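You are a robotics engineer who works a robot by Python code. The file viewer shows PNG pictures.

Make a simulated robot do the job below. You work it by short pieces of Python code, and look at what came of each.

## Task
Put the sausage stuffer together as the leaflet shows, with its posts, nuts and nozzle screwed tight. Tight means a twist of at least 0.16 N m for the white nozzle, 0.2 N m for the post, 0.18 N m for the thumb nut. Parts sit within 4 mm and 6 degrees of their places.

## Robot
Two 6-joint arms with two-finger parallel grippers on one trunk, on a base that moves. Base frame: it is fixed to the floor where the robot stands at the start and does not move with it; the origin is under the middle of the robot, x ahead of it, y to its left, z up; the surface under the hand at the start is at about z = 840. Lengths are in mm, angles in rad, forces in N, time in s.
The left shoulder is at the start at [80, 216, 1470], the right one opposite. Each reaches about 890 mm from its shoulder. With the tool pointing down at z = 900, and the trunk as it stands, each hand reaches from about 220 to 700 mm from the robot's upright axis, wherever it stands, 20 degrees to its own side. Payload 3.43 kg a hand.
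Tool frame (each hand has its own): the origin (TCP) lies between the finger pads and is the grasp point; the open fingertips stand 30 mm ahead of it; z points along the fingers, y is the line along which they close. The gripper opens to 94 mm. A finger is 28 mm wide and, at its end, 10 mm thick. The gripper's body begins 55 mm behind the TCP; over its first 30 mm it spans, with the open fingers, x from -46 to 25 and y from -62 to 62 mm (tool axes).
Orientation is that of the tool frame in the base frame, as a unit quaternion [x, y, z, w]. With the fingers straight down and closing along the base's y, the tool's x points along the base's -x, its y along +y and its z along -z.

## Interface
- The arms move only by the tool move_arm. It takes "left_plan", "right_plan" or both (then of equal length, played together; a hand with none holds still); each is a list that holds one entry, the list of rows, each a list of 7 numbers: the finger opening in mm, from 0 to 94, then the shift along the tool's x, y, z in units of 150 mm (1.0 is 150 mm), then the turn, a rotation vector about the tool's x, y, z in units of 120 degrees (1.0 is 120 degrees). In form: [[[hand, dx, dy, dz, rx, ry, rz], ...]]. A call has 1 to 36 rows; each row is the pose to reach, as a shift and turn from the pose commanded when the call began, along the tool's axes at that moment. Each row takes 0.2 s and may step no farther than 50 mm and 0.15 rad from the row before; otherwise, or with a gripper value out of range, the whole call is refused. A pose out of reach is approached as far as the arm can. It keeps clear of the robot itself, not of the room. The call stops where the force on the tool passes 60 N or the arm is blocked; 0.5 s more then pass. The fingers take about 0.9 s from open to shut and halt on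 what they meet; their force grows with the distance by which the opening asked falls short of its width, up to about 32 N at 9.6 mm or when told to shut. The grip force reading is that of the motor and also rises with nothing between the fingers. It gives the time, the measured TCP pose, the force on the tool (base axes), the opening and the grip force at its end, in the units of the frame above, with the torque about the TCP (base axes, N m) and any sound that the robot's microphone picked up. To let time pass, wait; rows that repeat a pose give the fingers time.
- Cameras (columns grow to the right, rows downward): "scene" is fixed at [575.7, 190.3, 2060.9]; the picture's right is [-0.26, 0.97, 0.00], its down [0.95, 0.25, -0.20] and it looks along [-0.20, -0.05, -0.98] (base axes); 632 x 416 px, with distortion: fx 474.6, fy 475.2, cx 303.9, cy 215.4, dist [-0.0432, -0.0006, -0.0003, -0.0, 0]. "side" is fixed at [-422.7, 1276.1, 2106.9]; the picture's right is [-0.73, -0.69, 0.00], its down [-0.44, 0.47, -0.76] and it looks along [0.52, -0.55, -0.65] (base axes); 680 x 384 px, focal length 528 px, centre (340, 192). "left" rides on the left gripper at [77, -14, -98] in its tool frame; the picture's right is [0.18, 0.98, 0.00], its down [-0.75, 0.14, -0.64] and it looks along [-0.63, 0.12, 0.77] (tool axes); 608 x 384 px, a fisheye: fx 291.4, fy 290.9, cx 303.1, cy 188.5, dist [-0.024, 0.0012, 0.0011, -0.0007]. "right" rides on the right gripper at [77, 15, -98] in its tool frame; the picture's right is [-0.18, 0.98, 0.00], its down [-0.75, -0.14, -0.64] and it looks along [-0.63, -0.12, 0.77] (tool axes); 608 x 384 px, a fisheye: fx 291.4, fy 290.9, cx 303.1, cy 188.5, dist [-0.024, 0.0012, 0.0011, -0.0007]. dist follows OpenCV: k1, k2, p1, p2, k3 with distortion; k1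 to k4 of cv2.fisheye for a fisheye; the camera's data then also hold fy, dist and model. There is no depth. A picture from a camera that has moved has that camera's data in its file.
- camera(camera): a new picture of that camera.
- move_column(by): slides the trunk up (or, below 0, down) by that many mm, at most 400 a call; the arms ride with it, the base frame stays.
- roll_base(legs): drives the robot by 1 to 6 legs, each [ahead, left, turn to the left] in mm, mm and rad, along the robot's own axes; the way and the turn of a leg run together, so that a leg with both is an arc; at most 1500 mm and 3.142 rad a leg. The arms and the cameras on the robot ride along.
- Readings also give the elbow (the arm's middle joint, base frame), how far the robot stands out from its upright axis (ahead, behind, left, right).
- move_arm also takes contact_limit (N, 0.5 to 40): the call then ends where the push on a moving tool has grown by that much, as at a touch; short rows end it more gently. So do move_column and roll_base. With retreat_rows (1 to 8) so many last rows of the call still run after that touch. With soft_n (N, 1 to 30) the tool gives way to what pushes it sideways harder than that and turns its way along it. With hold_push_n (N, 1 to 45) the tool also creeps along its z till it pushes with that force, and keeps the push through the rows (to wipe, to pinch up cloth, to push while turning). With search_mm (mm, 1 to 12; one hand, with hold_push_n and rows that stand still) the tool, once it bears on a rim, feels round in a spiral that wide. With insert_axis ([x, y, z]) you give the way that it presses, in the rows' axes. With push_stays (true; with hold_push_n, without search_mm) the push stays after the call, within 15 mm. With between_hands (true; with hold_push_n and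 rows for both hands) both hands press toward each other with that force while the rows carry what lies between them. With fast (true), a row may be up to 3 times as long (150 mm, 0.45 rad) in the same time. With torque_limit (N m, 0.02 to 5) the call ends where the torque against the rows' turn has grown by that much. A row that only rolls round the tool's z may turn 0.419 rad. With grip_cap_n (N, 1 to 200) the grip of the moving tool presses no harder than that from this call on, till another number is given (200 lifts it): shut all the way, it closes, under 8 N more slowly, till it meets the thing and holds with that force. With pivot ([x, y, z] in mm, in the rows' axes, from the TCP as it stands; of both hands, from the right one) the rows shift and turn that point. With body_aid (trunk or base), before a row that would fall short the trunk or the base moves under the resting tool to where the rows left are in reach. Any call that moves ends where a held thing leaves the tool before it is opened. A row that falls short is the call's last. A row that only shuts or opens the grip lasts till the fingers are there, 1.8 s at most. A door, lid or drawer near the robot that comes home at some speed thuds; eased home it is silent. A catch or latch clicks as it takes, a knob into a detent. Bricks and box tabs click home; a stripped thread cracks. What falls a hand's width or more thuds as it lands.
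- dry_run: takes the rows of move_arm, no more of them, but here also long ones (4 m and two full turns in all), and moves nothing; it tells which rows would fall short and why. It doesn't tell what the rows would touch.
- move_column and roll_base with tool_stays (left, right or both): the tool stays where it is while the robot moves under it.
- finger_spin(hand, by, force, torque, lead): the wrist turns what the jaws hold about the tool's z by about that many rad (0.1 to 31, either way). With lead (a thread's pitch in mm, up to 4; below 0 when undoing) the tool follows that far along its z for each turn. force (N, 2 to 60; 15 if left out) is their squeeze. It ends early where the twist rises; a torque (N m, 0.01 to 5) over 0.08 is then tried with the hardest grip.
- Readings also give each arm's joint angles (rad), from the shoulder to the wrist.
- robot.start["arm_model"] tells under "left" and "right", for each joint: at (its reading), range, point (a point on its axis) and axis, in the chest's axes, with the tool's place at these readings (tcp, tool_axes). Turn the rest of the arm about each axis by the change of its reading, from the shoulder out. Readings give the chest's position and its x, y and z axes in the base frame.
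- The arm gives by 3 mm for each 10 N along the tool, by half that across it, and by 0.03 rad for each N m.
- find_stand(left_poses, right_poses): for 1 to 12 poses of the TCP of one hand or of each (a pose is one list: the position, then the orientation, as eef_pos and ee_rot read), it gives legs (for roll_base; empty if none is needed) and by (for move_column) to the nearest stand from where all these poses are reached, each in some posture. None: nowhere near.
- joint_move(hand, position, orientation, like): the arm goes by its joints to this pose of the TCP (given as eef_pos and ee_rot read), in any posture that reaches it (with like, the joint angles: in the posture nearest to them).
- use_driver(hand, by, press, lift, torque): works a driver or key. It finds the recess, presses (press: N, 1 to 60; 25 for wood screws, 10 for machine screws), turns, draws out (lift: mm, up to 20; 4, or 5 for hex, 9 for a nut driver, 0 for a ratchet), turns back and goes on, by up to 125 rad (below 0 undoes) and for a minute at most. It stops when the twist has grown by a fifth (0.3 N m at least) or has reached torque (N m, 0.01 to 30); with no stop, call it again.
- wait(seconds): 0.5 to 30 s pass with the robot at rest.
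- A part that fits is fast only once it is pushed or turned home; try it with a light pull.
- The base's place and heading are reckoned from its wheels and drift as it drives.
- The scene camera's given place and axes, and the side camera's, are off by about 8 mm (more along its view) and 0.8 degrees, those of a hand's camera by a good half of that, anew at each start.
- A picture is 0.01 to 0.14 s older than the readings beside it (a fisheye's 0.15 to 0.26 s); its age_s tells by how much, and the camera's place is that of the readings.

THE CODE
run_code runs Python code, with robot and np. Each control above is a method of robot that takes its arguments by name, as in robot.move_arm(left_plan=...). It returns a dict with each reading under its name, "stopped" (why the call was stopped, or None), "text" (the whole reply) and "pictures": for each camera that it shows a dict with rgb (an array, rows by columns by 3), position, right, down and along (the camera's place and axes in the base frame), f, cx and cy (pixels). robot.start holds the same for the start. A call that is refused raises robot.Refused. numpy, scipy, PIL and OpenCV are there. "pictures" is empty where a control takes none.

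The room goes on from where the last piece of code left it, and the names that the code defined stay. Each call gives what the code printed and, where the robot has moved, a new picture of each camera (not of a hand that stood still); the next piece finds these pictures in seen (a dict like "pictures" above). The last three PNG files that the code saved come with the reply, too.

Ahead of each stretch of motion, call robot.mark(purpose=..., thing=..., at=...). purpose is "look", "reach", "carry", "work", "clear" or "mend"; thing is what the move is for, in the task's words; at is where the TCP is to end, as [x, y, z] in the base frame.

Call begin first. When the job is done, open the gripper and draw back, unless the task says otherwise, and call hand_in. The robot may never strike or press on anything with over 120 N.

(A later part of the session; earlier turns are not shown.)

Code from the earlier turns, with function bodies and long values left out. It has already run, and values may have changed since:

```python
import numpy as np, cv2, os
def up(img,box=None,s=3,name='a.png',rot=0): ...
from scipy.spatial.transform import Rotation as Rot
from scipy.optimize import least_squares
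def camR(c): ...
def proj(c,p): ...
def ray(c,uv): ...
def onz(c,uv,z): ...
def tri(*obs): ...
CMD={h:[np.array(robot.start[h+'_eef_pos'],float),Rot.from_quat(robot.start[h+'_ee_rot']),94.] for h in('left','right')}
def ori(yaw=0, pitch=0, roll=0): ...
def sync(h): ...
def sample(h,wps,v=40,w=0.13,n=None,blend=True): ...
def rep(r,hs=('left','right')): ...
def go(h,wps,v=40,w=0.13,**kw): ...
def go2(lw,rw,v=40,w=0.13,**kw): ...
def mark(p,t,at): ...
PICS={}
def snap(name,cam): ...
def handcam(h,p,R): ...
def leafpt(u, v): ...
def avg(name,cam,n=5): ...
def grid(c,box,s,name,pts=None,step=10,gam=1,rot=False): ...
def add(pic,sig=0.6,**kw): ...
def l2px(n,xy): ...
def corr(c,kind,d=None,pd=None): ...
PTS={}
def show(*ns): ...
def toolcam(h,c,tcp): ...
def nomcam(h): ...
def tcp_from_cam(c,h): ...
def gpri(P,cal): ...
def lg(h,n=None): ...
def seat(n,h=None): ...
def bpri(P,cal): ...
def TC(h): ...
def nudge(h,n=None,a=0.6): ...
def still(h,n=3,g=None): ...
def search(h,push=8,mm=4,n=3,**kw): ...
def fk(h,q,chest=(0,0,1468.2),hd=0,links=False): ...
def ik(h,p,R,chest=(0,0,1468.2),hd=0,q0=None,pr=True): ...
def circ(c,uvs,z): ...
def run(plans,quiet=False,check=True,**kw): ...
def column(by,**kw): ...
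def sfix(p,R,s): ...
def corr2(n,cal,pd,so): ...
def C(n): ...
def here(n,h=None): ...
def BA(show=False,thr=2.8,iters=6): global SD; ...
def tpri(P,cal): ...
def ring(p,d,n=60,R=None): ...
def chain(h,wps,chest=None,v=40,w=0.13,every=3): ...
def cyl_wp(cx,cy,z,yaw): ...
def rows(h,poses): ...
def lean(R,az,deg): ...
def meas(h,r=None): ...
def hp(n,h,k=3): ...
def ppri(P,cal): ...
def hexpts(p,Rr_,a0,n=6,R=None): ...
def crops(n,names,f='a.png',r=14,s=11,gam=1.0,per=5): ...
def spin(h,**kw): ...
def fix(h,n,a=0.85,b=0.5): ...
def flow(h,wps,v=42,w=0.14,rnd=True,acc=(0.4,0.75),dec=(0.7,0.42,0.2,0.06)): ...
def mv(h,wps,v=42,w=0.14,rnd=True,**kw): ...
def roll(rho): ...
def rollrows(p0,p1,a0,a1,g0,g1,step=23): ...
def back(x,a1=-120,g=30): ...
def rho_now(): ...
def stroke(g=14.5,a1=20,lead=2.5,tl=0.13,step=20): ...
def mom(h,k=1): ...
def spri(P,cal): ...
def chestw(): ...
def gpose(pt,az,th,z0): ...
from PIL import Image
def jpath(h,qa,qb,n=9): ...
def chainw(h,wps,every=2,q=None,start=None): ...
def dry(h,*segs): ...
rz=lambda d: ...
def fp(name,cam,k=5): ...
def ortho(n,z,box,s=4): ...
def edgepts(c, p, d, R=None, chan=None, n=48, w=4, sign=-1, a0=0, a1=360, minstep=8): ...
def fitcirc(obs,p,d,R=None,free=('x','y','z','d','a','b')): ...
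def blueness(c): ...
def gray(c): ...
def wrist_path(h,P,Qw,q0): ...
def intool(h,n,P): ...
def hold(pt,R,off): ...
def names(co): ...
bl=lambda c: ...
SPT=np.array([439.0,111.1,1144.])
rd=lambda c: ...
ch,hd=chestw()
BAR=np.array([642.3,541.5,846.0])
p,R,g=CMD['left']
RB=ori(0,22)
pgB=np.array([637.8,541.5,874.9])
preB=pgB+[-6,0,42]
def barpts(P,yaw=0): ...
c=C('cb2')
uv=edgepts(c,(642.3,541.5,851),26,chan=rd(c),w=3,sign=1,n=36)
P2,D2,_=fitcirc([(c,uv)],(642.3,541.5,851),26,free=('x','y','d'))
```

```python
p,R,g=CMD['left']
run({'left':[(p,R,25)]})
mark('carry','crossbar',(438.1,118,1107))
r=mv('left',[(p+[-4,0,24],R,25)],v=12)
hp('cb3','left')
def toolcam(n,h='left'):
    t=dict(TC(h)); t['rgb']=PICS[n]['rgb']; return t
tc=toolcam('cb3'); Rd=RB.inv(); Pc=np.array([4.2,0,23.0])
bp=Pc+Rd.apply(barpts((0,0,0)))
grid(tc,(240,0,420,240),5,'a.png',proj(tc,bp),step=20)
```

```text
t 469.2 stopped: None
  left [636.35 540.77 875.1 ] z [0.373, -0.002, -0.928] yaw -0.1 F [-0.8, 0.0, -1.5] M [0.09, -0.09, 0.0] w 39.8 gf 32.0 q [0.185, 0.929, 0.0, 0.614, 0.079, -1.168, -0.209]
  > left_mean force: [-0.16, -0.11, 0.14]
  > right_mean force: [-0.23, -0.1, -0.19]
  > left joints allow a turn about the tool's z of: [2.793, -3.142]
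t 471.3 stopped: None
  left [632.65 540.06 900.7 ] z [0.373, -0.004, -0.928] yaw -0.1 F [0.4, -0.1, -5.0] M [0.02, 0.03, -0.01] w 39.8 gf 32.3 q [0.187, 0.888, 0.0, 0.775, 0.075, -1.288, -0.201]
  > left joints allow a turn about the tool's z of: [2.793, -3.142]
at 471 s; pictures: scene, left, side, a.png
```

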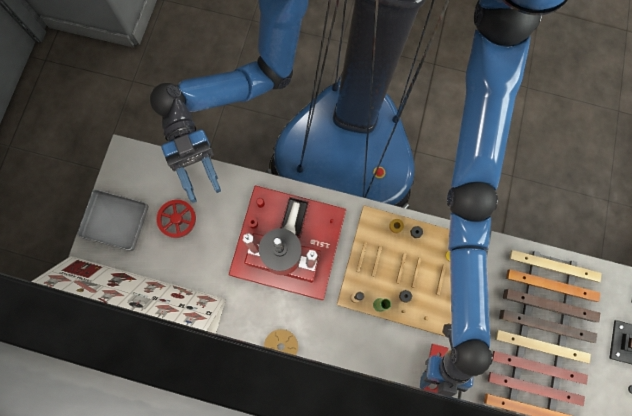

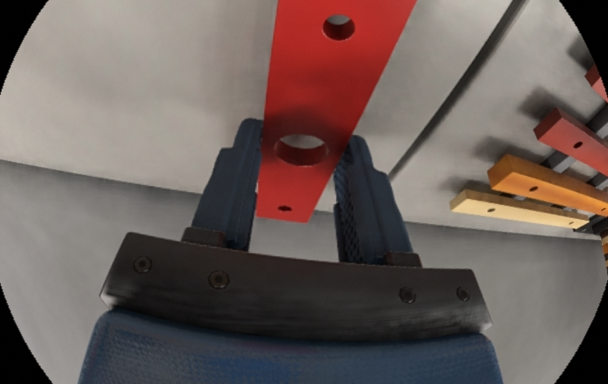

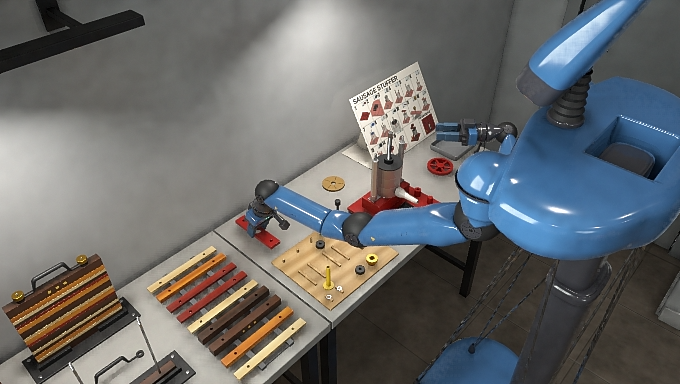

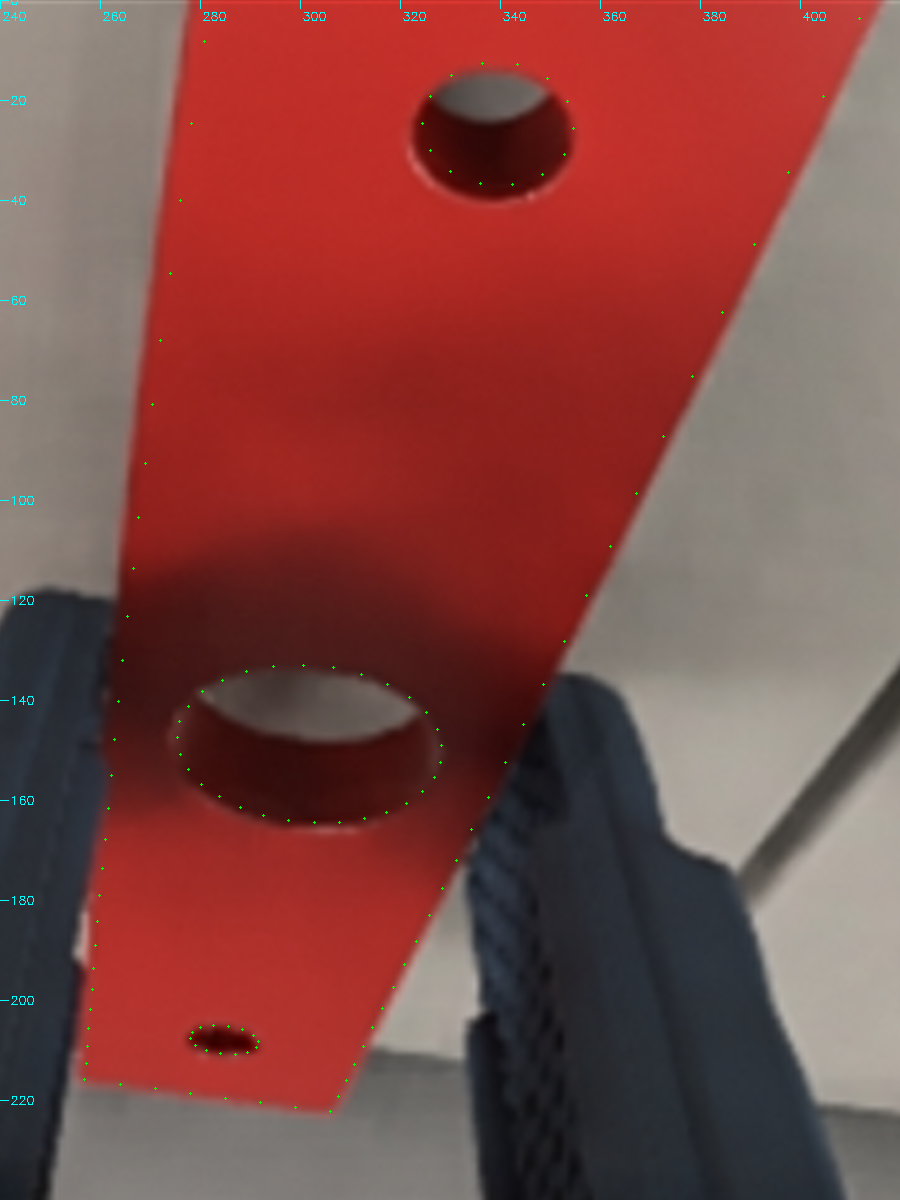

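```python
gr=lambda c:c['rgb'][...,0].astype(float)-0.0
holes=[]
for dx,d in((-70.3,10),(0,26),(70.3,10)):
    P_=Pc+Rd.apply([dx,0,0]); uv=edgepts(tc,P_,d,R=Rd,chan=rd(tc),w=3.5,sign=1,n=36,minstep=5); holes.append((dx,uv))
def f(x):
    Q=Rd*Rot.from_rotvec(np.radians([0,x[3],x[4]])); res=[]
    for (dx,uv),d in zip(holes,(x[5],x[6],x[5])):
        cur=proj(tc,ring(x[:3]+Q.apply([dx,0,0]),d,240,Q)); dd=uv[:,None]-cur[None]; i=(dd**2).sum(2).argmin(1)
        T_=cur[(i+1)%240]-cur[i-1]; T_/=np.linalg.norm(T_,axis=1)[:,None]; e=uv-cur[i]; res.append(e[:,0]*T_[:,1]-e[:,1]*T_[:,0])
    return np.concatenate(res)
s=least_squares(f,[*Pc,0,0,10,26],loss='soft_l1',f_scale=0.3); print(s.x.round(2),np.sqrt(np.median(s.fun**2)))
Pc=s.x[:3]; QB=Rd*Rot.from_rotvec(np.radians([0,s.x[3],s.x[4]]))
r=column(205,tool_stays='right'); ch,hd=chestw()
RB2=Rot.from_euler('z',-90,degrees=True)*QB.inv()
OFFB=Pc+QB.apply([0,0,-10.5])
WB=[hold((590,400,1125),ori(-35,24),OFFB),hold((520,250,1160),ori(-72,25),OFFB),hold((438.2,112.4,1156),RB2,OFFB)+(None,28)]
chainw('left',WB); dry('left',WB,[hold((438.2,112.4,1070),RB2,OFFB)]);
```

```text
[ 4.07 -0.34 21.29  0.85  0.17  9.82 24.83] 0.195965706242148
chest [-138.6, 207.7, 1501.7] [-835.0, 5.0]
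t 474.8 stopped: None
  left [ 632.15  541.06 1105.7 ] z [0.371, -0.004, -0.929] yaw -0.1 F [0.4, -0.7, -5.2] M [0.01, 0.02, 0.02] w 39.8 gf 31.2 q [0.185, 0.887, 0.0, 0.78, 0.075, -1.293, -0.201]
  right [ 352.86  -83.43 1089.9 ] z [0.787, 0.616, -0.031] yaw 38.0 F [-0.7, -0.3, -0.8] M [0.0, 0.02, 0.01] w 44.0 gf 0.0 q [0.691, -0.101, 0.0, 1.658, 1.543, -1.349, -1.578]
left [ 630.  530. 1108.] q [ 0.17  0.86  0.83  0.09 -1.32 -0.24] err 0.0 elbow [ 238.  476. 1295.]
left [ 612.  477. 1128.] q [ 0.12  0.78  1.06  0.16 -1.47 -0.4 ] err 0.0 elbow [ 221.  459. 1270.]
left [ 591.  417. 1151.] q [ 0.06  0.73  1.22  0.24 -1.6  -0.57] err 0.0 elbow [ 212.  440. 1256.]
left [ 565.  357. 1168.] q [-0.01  0.7   1.32  0.31 -1.71 -0.72] err 0.0 elbow [ 205.  420. 1249.]
left [ 537.  296. 1182.] q [-0.1   0.69  1.38  0.37 -1.81 -0.85] err 0.0 elbow [ 202.  398. 1247.]
left [ 510.  240. 1191.] q [-0.19  0.69  1.41  0.4  -1.88 -0.94] err 0.0 elbow [ 199.  375. 1247.]
left [ 483.  194. 1190.] q [-0.28  0.67  1.45  0.4  -1.91 -0.95] err 0.0 elbow [ 189.  354. 1242.]
left [ 457.  149. 1189.] q [-0.37  0.67  1.46  0.39 -1.92 -0.96] err 0.0 elbow [ 181.  332. 1240.]
left [ 442.  123. 1188.] q [-0.42  0.67  1.45  0.39 -1.93 -0.97] err 0.0 elbow [ 176.  319. 1241.]
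left [ 439.  117. 1188.] q [-0.43  0.67  1.45  0.39 -1.93 -0.97] err 0.0 elbow [ 175.  316. 1241.]
every row is in reach
at 475 s; pictures: scene, left, side
```

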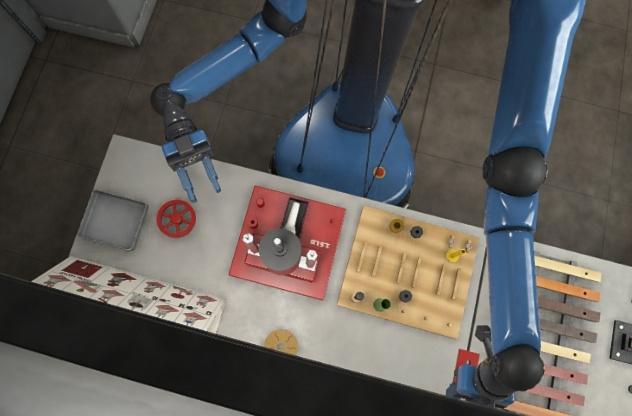

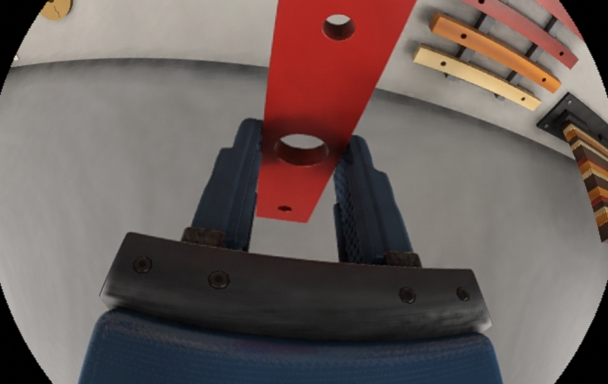

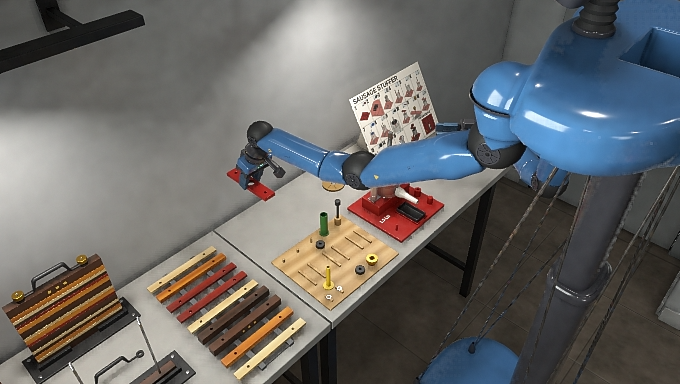

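```python
Pc=np.array([4.1,-0.25,22.3]); QB=Rd*Rot.from_rotvec(np.radians([0,0.3,0.15]))
RB2=Rot.from_euler('z',-90,degrees=True)*QB.inv(); OFFB=Pc+QB.apply([0,0,-10.5])
WB=[hold((590,400,1128),ori(-35,23),OFFB),hold((520,250,1162),ori(-72,24),OFFB),hold((438.0,112.6,1156),RB2,OFFB)+(None,26)]
r=mv('left',WB,v=36,w=0.11)
hp('cb4','left'); hp('ob13','right',5); fp('S25','scene'); lg('left','cb4')
Pq=np.array([438.1,112.5,1156])
c=C('ob13'); grid(c,(330,60,480,170),9,'a.png',proj(c,np.vstack([ring(SPT,16,24),barpts(Pq,90),ring((438.1,42.4,1097),8,10)])),step=10,gam=0.7)
c=C('cb4'); grid(c,(220,0,440,240),4.5,'b.png',proj(c,np.vstack([ring(SPT,16,24),barpts(Pq+[0,0,10.5],90)])),step=20,gam=0.8)
```

```text
t 479.6 stopped: None
  left [ 437.74  115.35 1192.1 ] z [-0.007, -0.379, -0.925] yaw -90.2 F [0.2, -0.3, -6.5] M [0.03, 0.04, 0.01] w 39.8 gf 31.9 q [-0.438, 0.682, 0.0, 1.45, 0.38, -1.944, -0.969]
  > left joints allow a turn about the tool's z of: [1.92, -3.84]
read-cmd / cam-cmd [-0.52 -1.92  3.41] [ 0.03  0.35 -0.05] [ 0.27 -1.29  2.01] [ 0.14  0.39 -0.09]
at 480 s; pictures: scene, left, side, a.png, b.png
```

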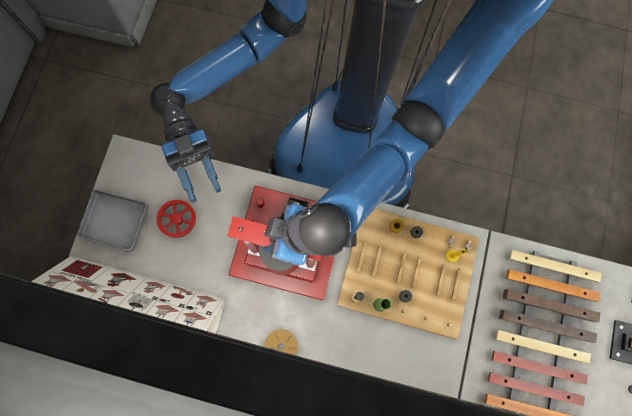

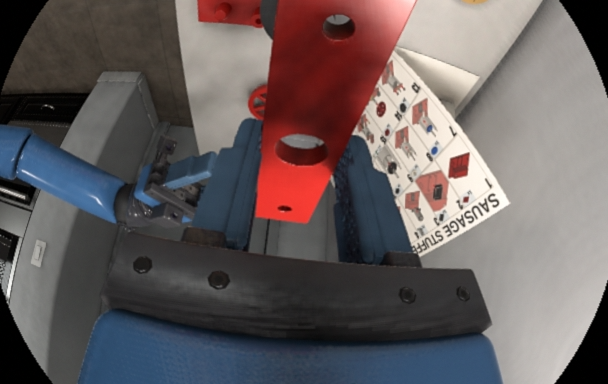

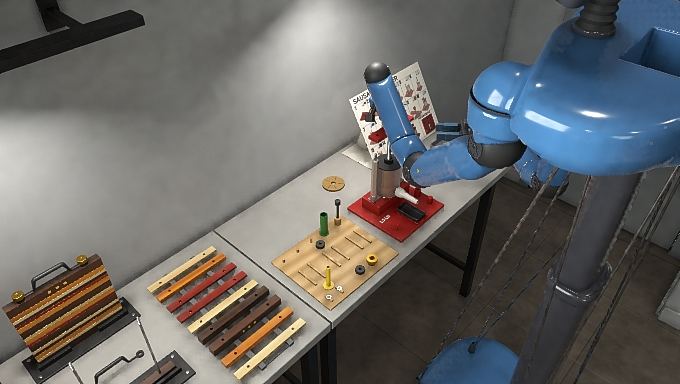

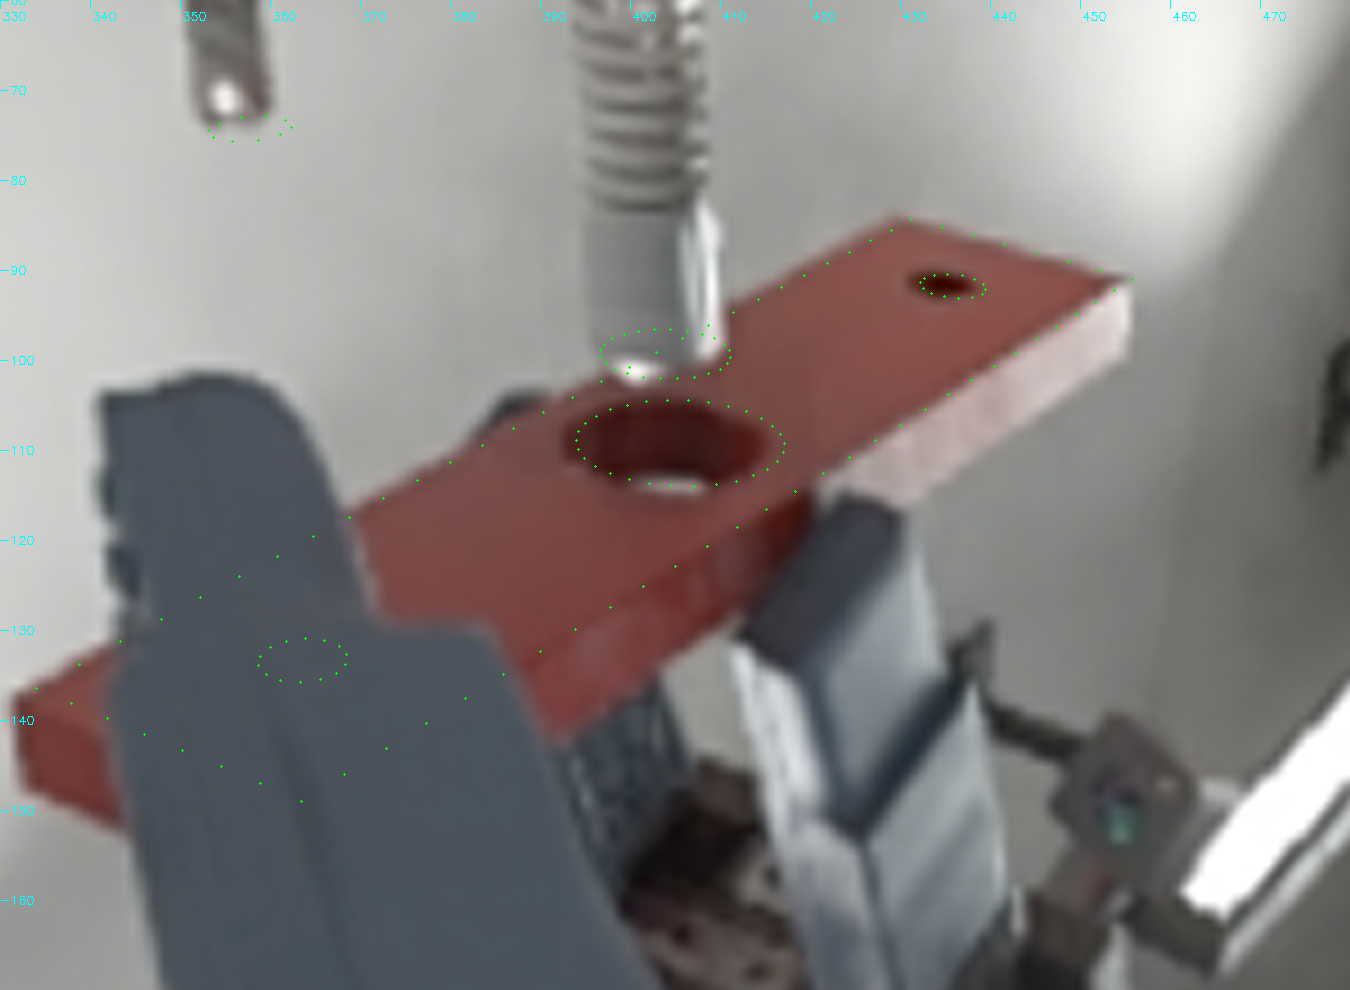

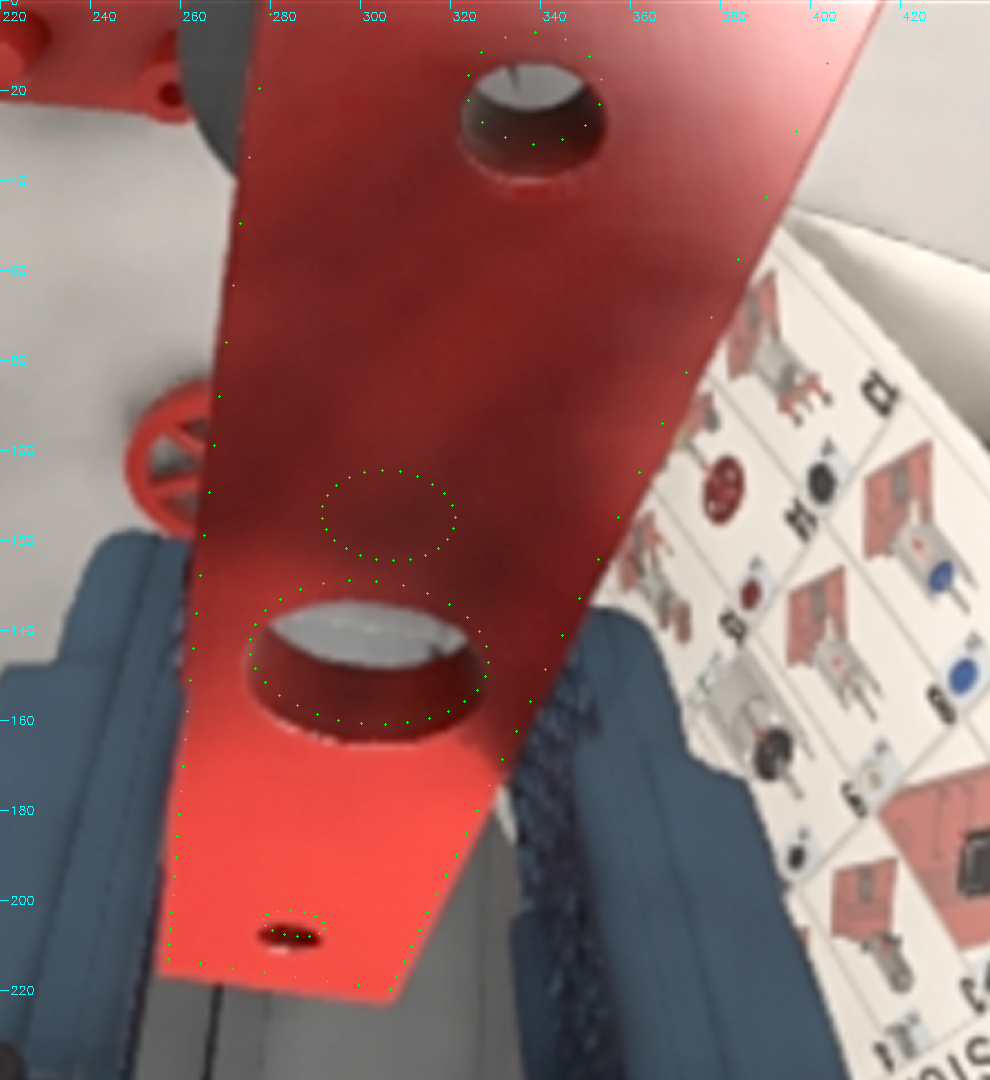

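```python
p,R,g=CMD['left']
r=go('left',[(p+[0,0.6,-54],R,g,8)],contact_limit=4)
hp('cb5','left'); hp('ob14','right',6); fp('S26','scene',8); lg('left','cb5')
Pq=np.array([438.1,112.5,1103])
c=C('ob14'); grid(c,(320,25,460,105),10,'a.png',proj(c,np.vstack([barpts(Pq,90),ring((438.1,42.4,1097),8,10),ring((438.,183.1,1097),8,10)])),step=10,gam=0.7)
c=C('cb5'); grid(c,(220,0,440,240),4.5,'b.png',proj(c,np.vstack([ring((438.1,42.4,1072),23,20),ring((438.,183.1,1097),8,20),barpts(Pq+[0,0,10.5],90)])),step=20,gam=0.8)
c=C('S26'); grid(c,(225,215,270,255),20,'c.png',proj(c,np.vstack([ring((438.1,42.4,1097),8,10),barpts(Pq+[0,0,10.5],90)])),step=5)
```

```text
t 482.2 stopped: None
  left [ 436.74  116.55 1135.4 ] z [-0.007, -0.379, -0.925] yaw -90.2 F [-0.2, -0.3, -5.2] M [0.07, 0.02, -0.02] w 39.8 gf 32.1 q [-0.438, 0.618, 0.0, 1.381, 0.365, -1.819, -1.019]
  > left joints allow a turn about the tool's z of: [1.92, -4.014]
read-cmd / cam-cmd [-1.53 -1.32  0.71] [ 0.03  0.35 -0.05] [-1.41 -0.54 -0.  ] [ 0.1   0.32 -0.12]
at 482 s; pictures: scene, left, side, a.png, b.png, c.png
```

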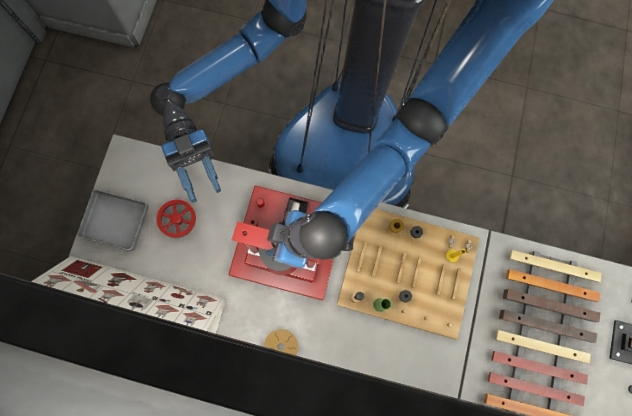

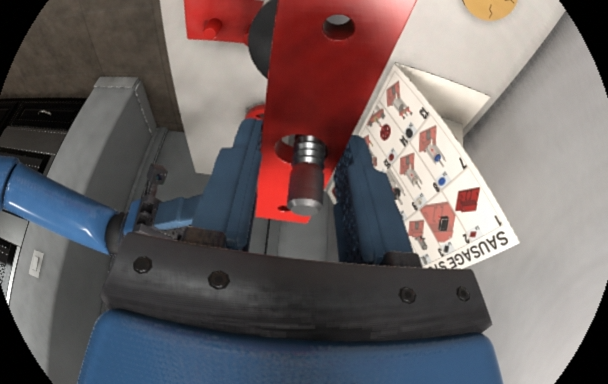

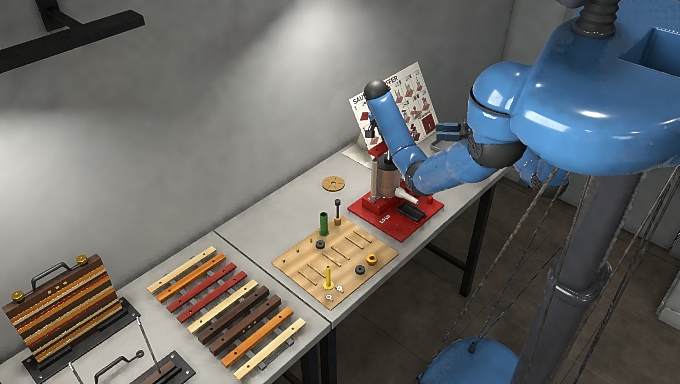

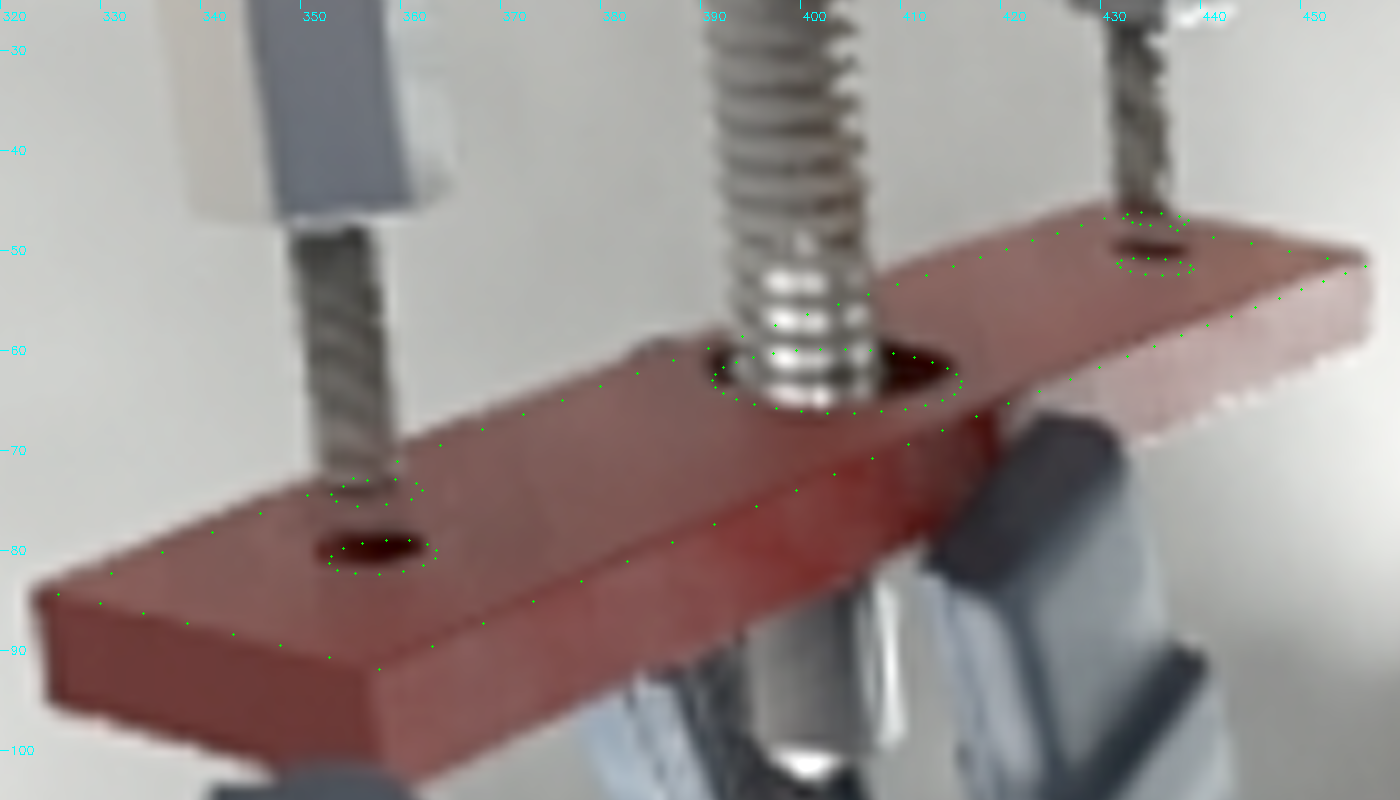

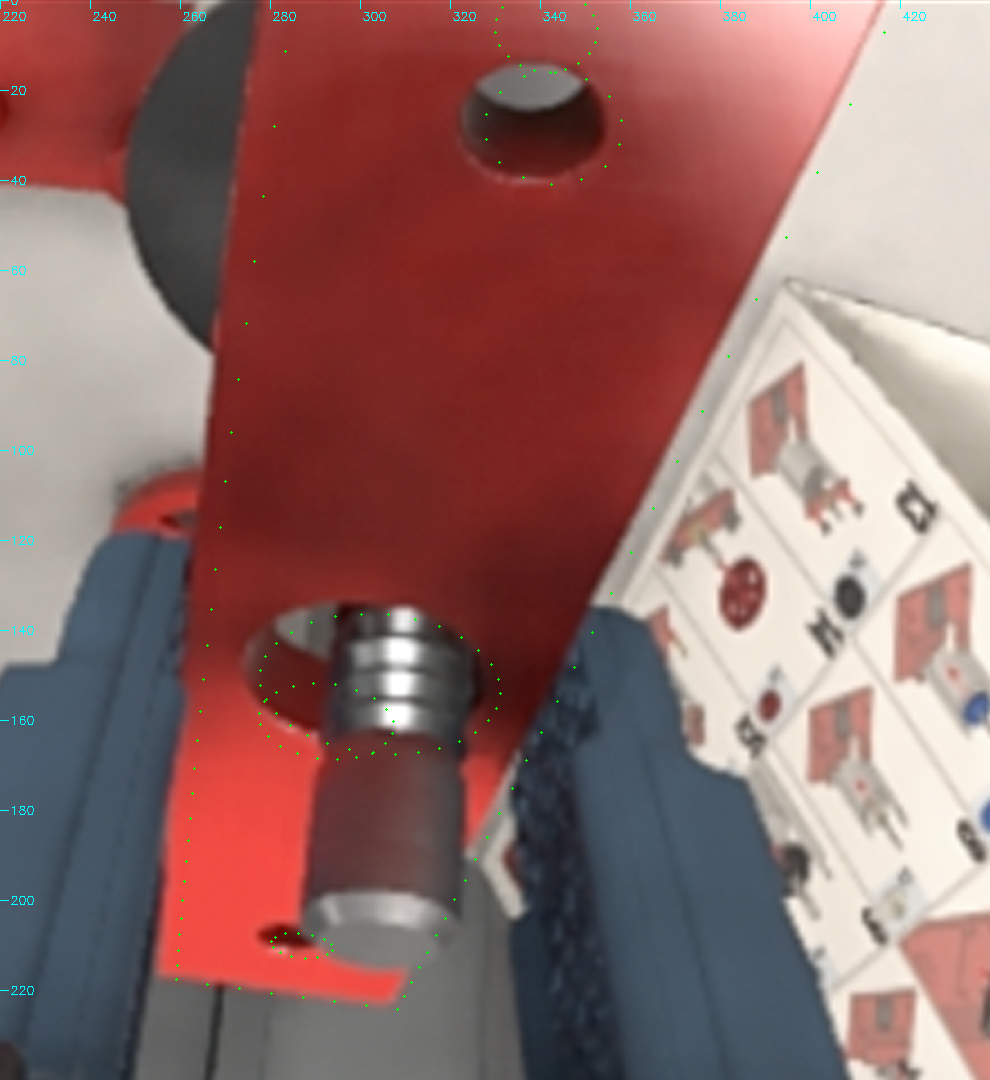

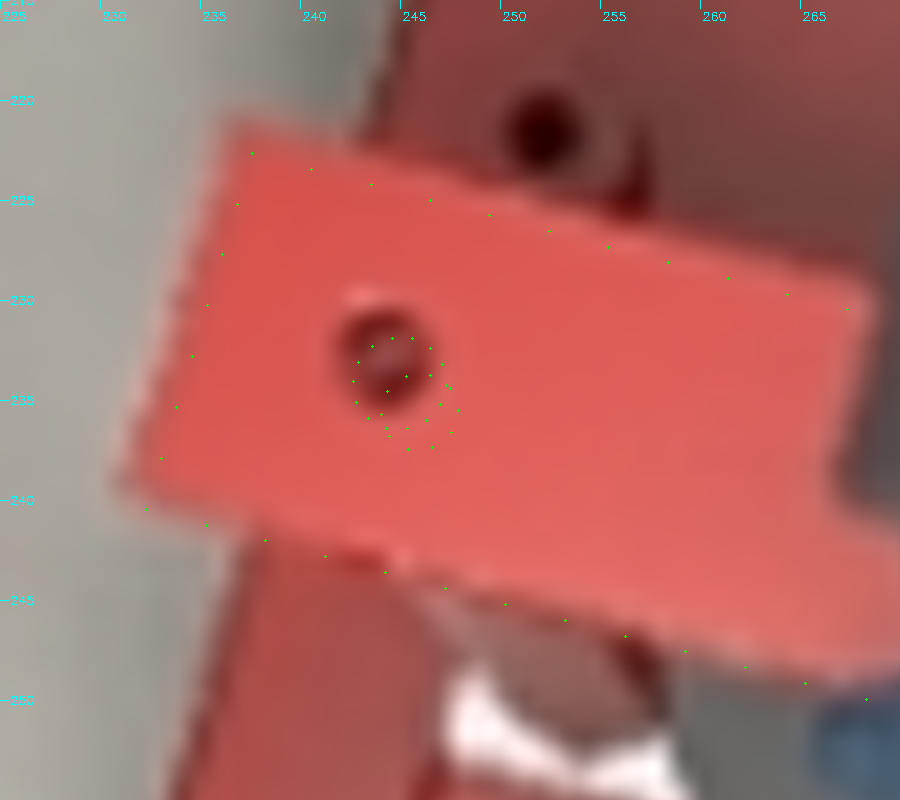

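```python
p,R,g=CMD['left']; p1=p+[1.9,1.5,0]; z0_=meas('left')[0][2]
r=go('left',[(p1+[0,0,-1.5],R,g,1.5),(p1+[0,0,-12],R,g,2.5),(p1+[0,0,-36],R,g,4)],contact_limit=4)
print('went down',z0_-meas('left')[0][2])
hp('cb6','left'); hp('ob15','right',6); fp('S27','scene',8); lg('left','cb6')
c=C('ob15'); grid(c,(320,5,460,105),10,'a.png',None,step=10,gam=0.7)
```

```text
t 484.0 stopped: stopped in row 6 (left hand): the force on the tool changed by as much as was asked; the commanded pose now lies on the row's line, as far along as the tool got
  left [ 440.13  118.05 1131.4 ] z [-0.006, -0.375, -0.927] yaw -90.2 F [0.2, 0.4, -5.5] M [0.07, -0.04, -0.04] w 39.8 gf 31.9 q [-0.433, 0.62, 0.0, 1.365, 0.363, -1.806, -1.028]
  > left joints allow a turn about the tool's z of: [1.92, -4.014]
  > stopped in row 6 (left hand): the force on the tool changed by as much as was asked; the commanded pose now lies on the row's line, as far along as the tool got
went down 4.0
read-cmd / cam-cmd [0. 0. 0.] [0. 0. 0.] [-0.96  0.31 -0.5 ] [-0.2  -0.01  0.05]
at 484 s; pictures: scene, left, side, a.png
```

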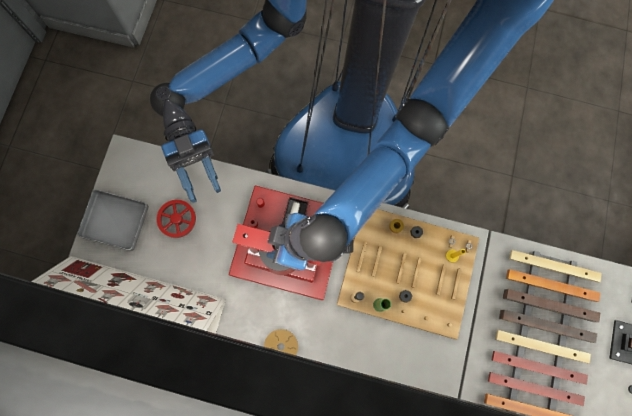

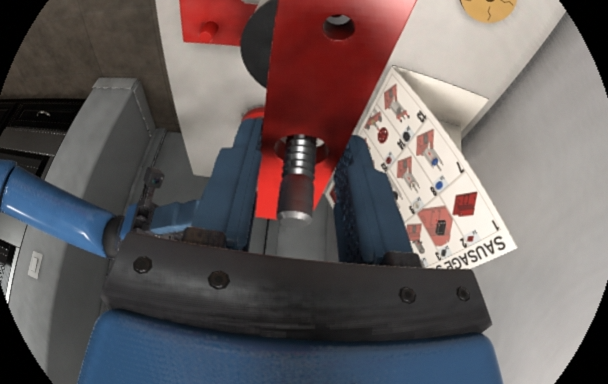

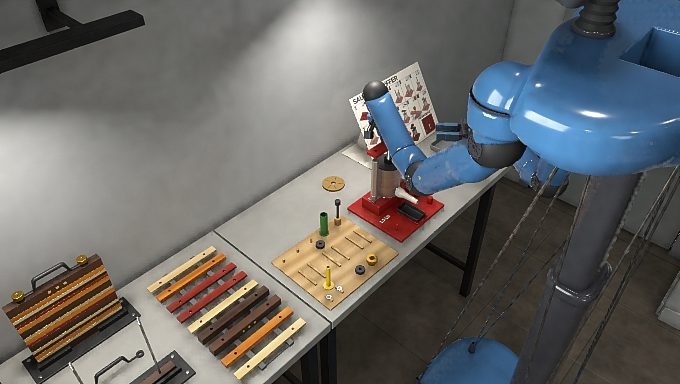

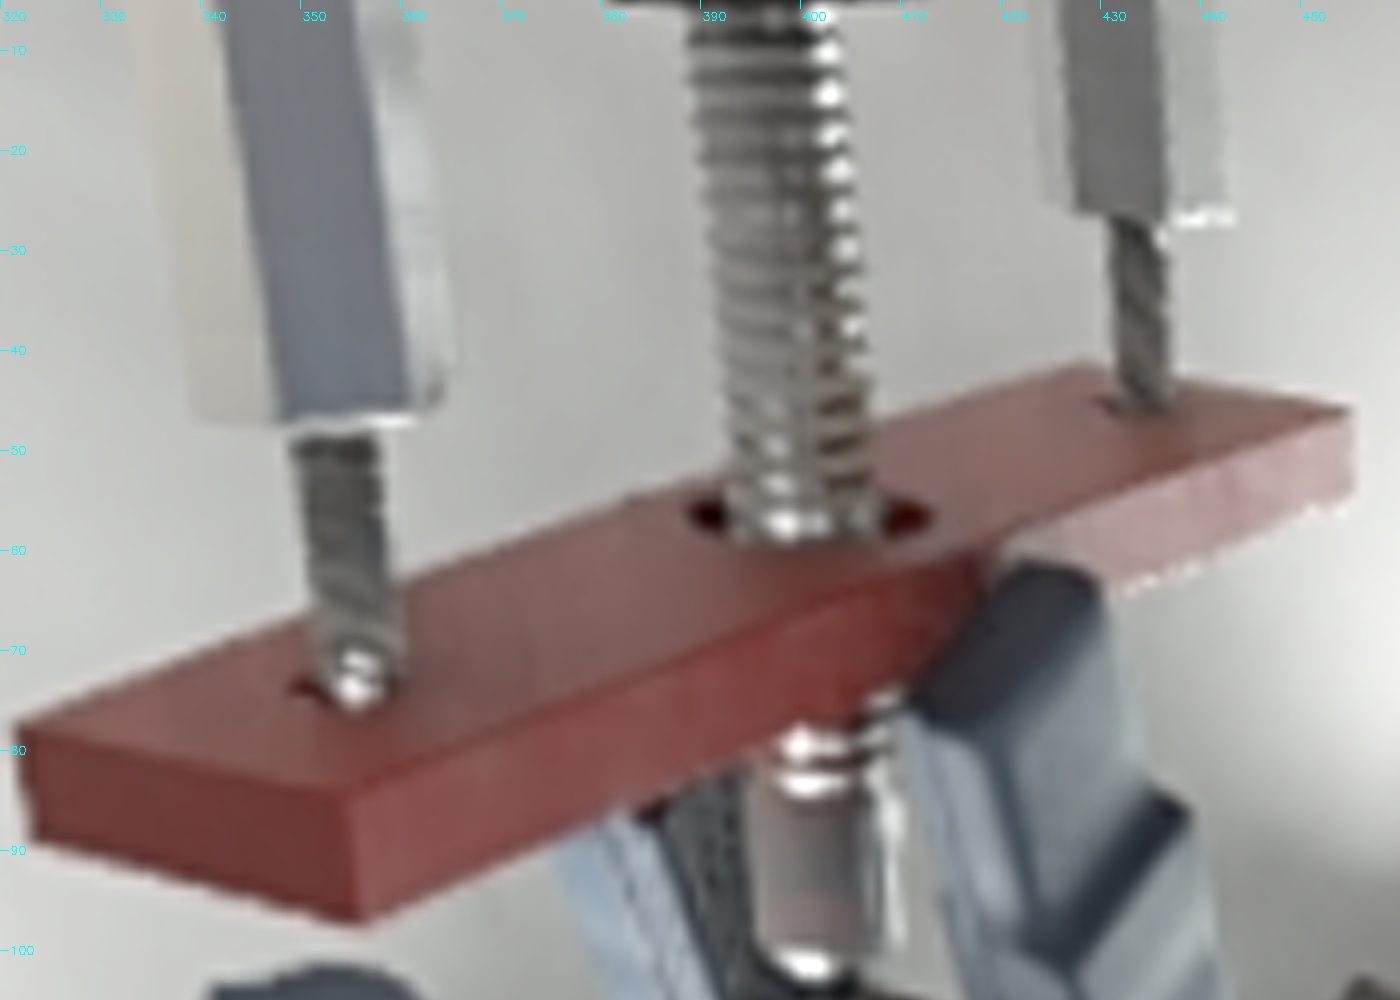

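```python
p,R,g=CMD['left']; p1=p+[-1.4,0.1,0]; z0_=meas('left')[0][2]
r=go('left',[(p1+[0,0,0.3],R,g,1),(p1+[0,0,-8],R,g,2),(p1+[0,0,-31],R,g,4)],contact_limit=5)
print('went down',z0_-meas('left')[0][2])
hp('cb7','left'); hp('ob16','right',6); fp('S28','scene',8); lg('left','cb7')
c=C('ob16'); grid(c,(320,5,460,105),10,'a.png',None,step=10,gam=0.7)
```

```text
t 487.3 stopped: stopped in row 13 (left hand): the force on the tool changed by as much as was asked; the commanded pose now lies on the row's line, as far along as the tool got
  left [ 438.43  120.95 1106.8 ] z [-0.01, -0.376, -0.927] yaw -90.3 F [0.5, -0.1, -4.8] M [0.06, -0.04, -0.04] w 39.8 gf 32.1 q [-0.431, 0.595, 0.0, 1.326, 0.358, -1.751, -1.052]
  > left joints allow a turn about the tool's z of: [1.92, -4.014]
  > stopped in row 13 (left hand): the force on the tool changed by as much as was asked; the commanded pose now lies on the row's line, as far along as the tool got
went down 24.600000000000136
read-cmd / cam-cmd [0. 0. 0.] [0. 0. 0.] [ 0.14 -1.14  0.77] [-0.04 -0.2   0.09]
at 487 s; pictures: scene, left, side, a.png
```

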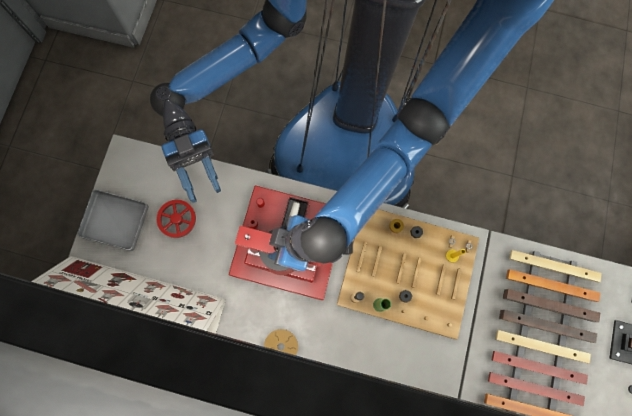

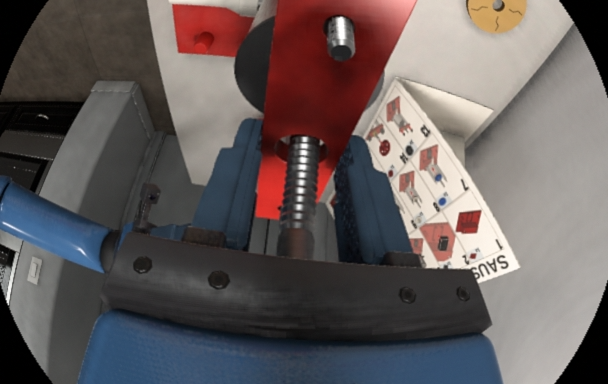

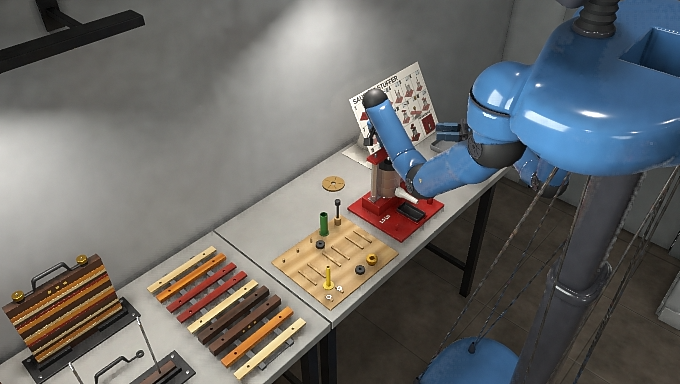

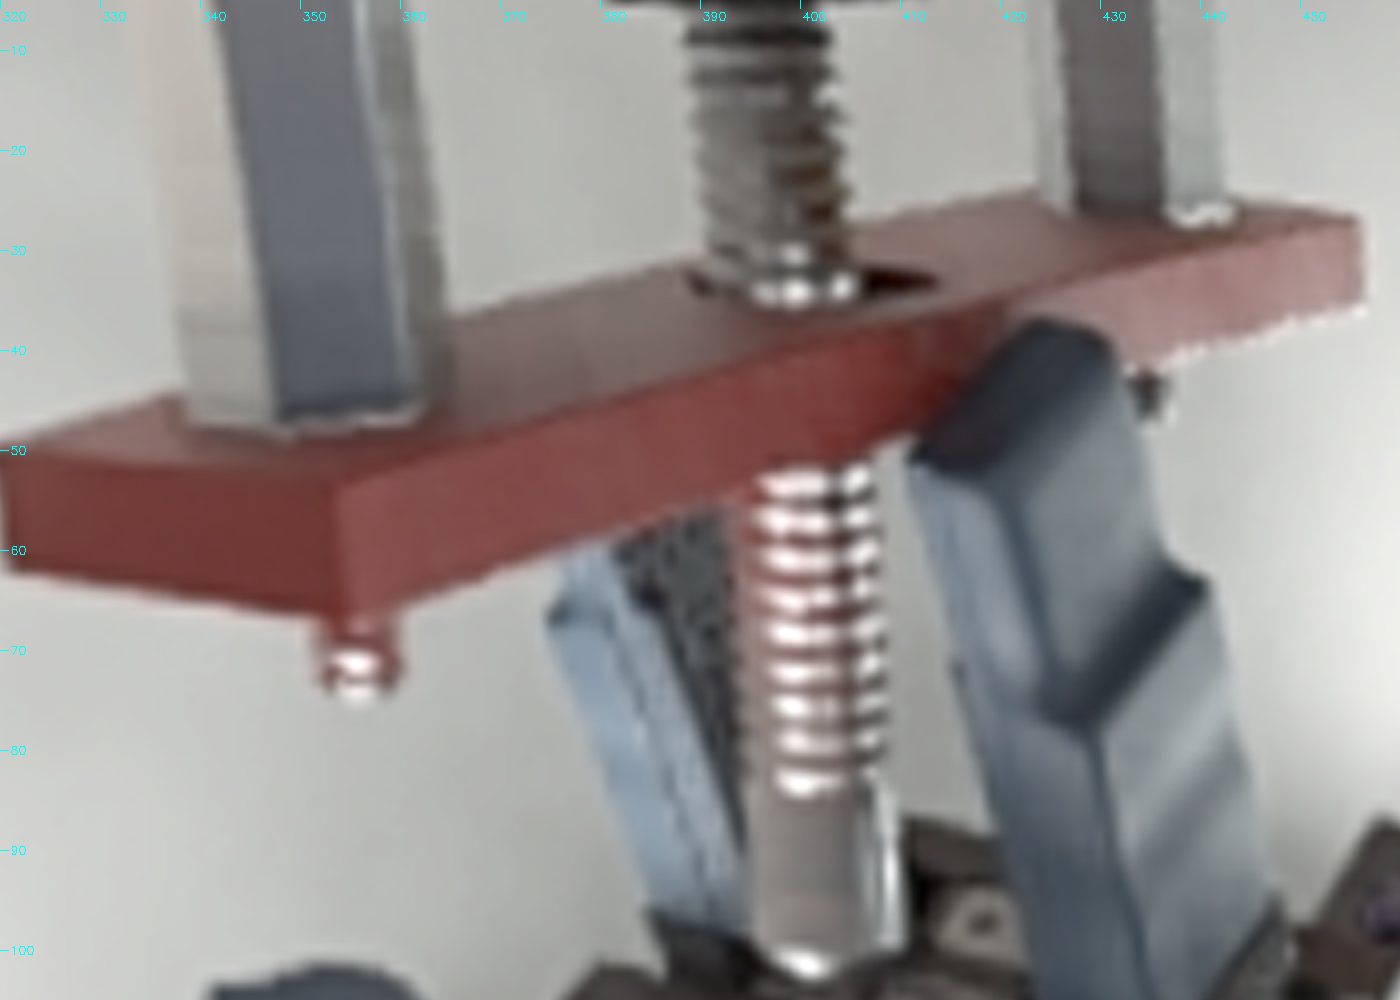

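```python
p,R,g=CMD['left']; p1=p+[0.4,-2.0,-0.8]
r=go('left',[(p1,R,g,1),(p1,R,g,1)])
hp('cb8','left'); hp('ob17','right',6)
mark('clear','crossbar',p1+[0,20,70])
r=run({'left':[(p1,R,56)]})
hp('cb9','left'); hp('ob18','right',6); fp('S29','scene',8)
a=grid(C('ob17'),(370,15,440,55),10,None,None,step=10,gam=0.7); b=grid(C('ob18'),(370,15,440,55),10,None,None,step=10,gam=0.7)
Image.fromarray(np.hstack([a,b])).save('a.png')
grid(C('cb9'),(250,0,400,200),5,'b.png',None,step=10,gam=0.8)
```

```text
t 488.1 stopped: None
  left [ 438.74  116.75 1108.5 ] z [-0.003, -0.375, -0.927] yaw -90.1 F [0.2, 2.1, -2.2] M [-0.03, -0.03, 0.04] w 39.8 gf 32.1 q [-0.435, 0.595, 0.0, 1.326, 0.356, -1.747, -1.051]
  > left joints allow a turn about the tool's z of: [1.92, -4.014]
t 490.0 stopped: None
  left [ 437.64  117.15 1105.  ] z [-0.003, -0.375, -0.927] yaw -90.1 F [0.4, -1.2, -0.1] M [0.0, 0.01, -0.01] w 55.5 gf 0.0 q [-0.436, 0.595, 0.0, 1.319, 0.356, -1.74, -1.051]
  > left_mean force: [-0.05, 0.62, -0.15]
  > right_mean force: [0.12, -0.03, -0.09]
  > left joints allow a turn about the tool's z of: [1.92, -4.014]
at 490 s; pictures: scene, left, side, a.png, b.png
```

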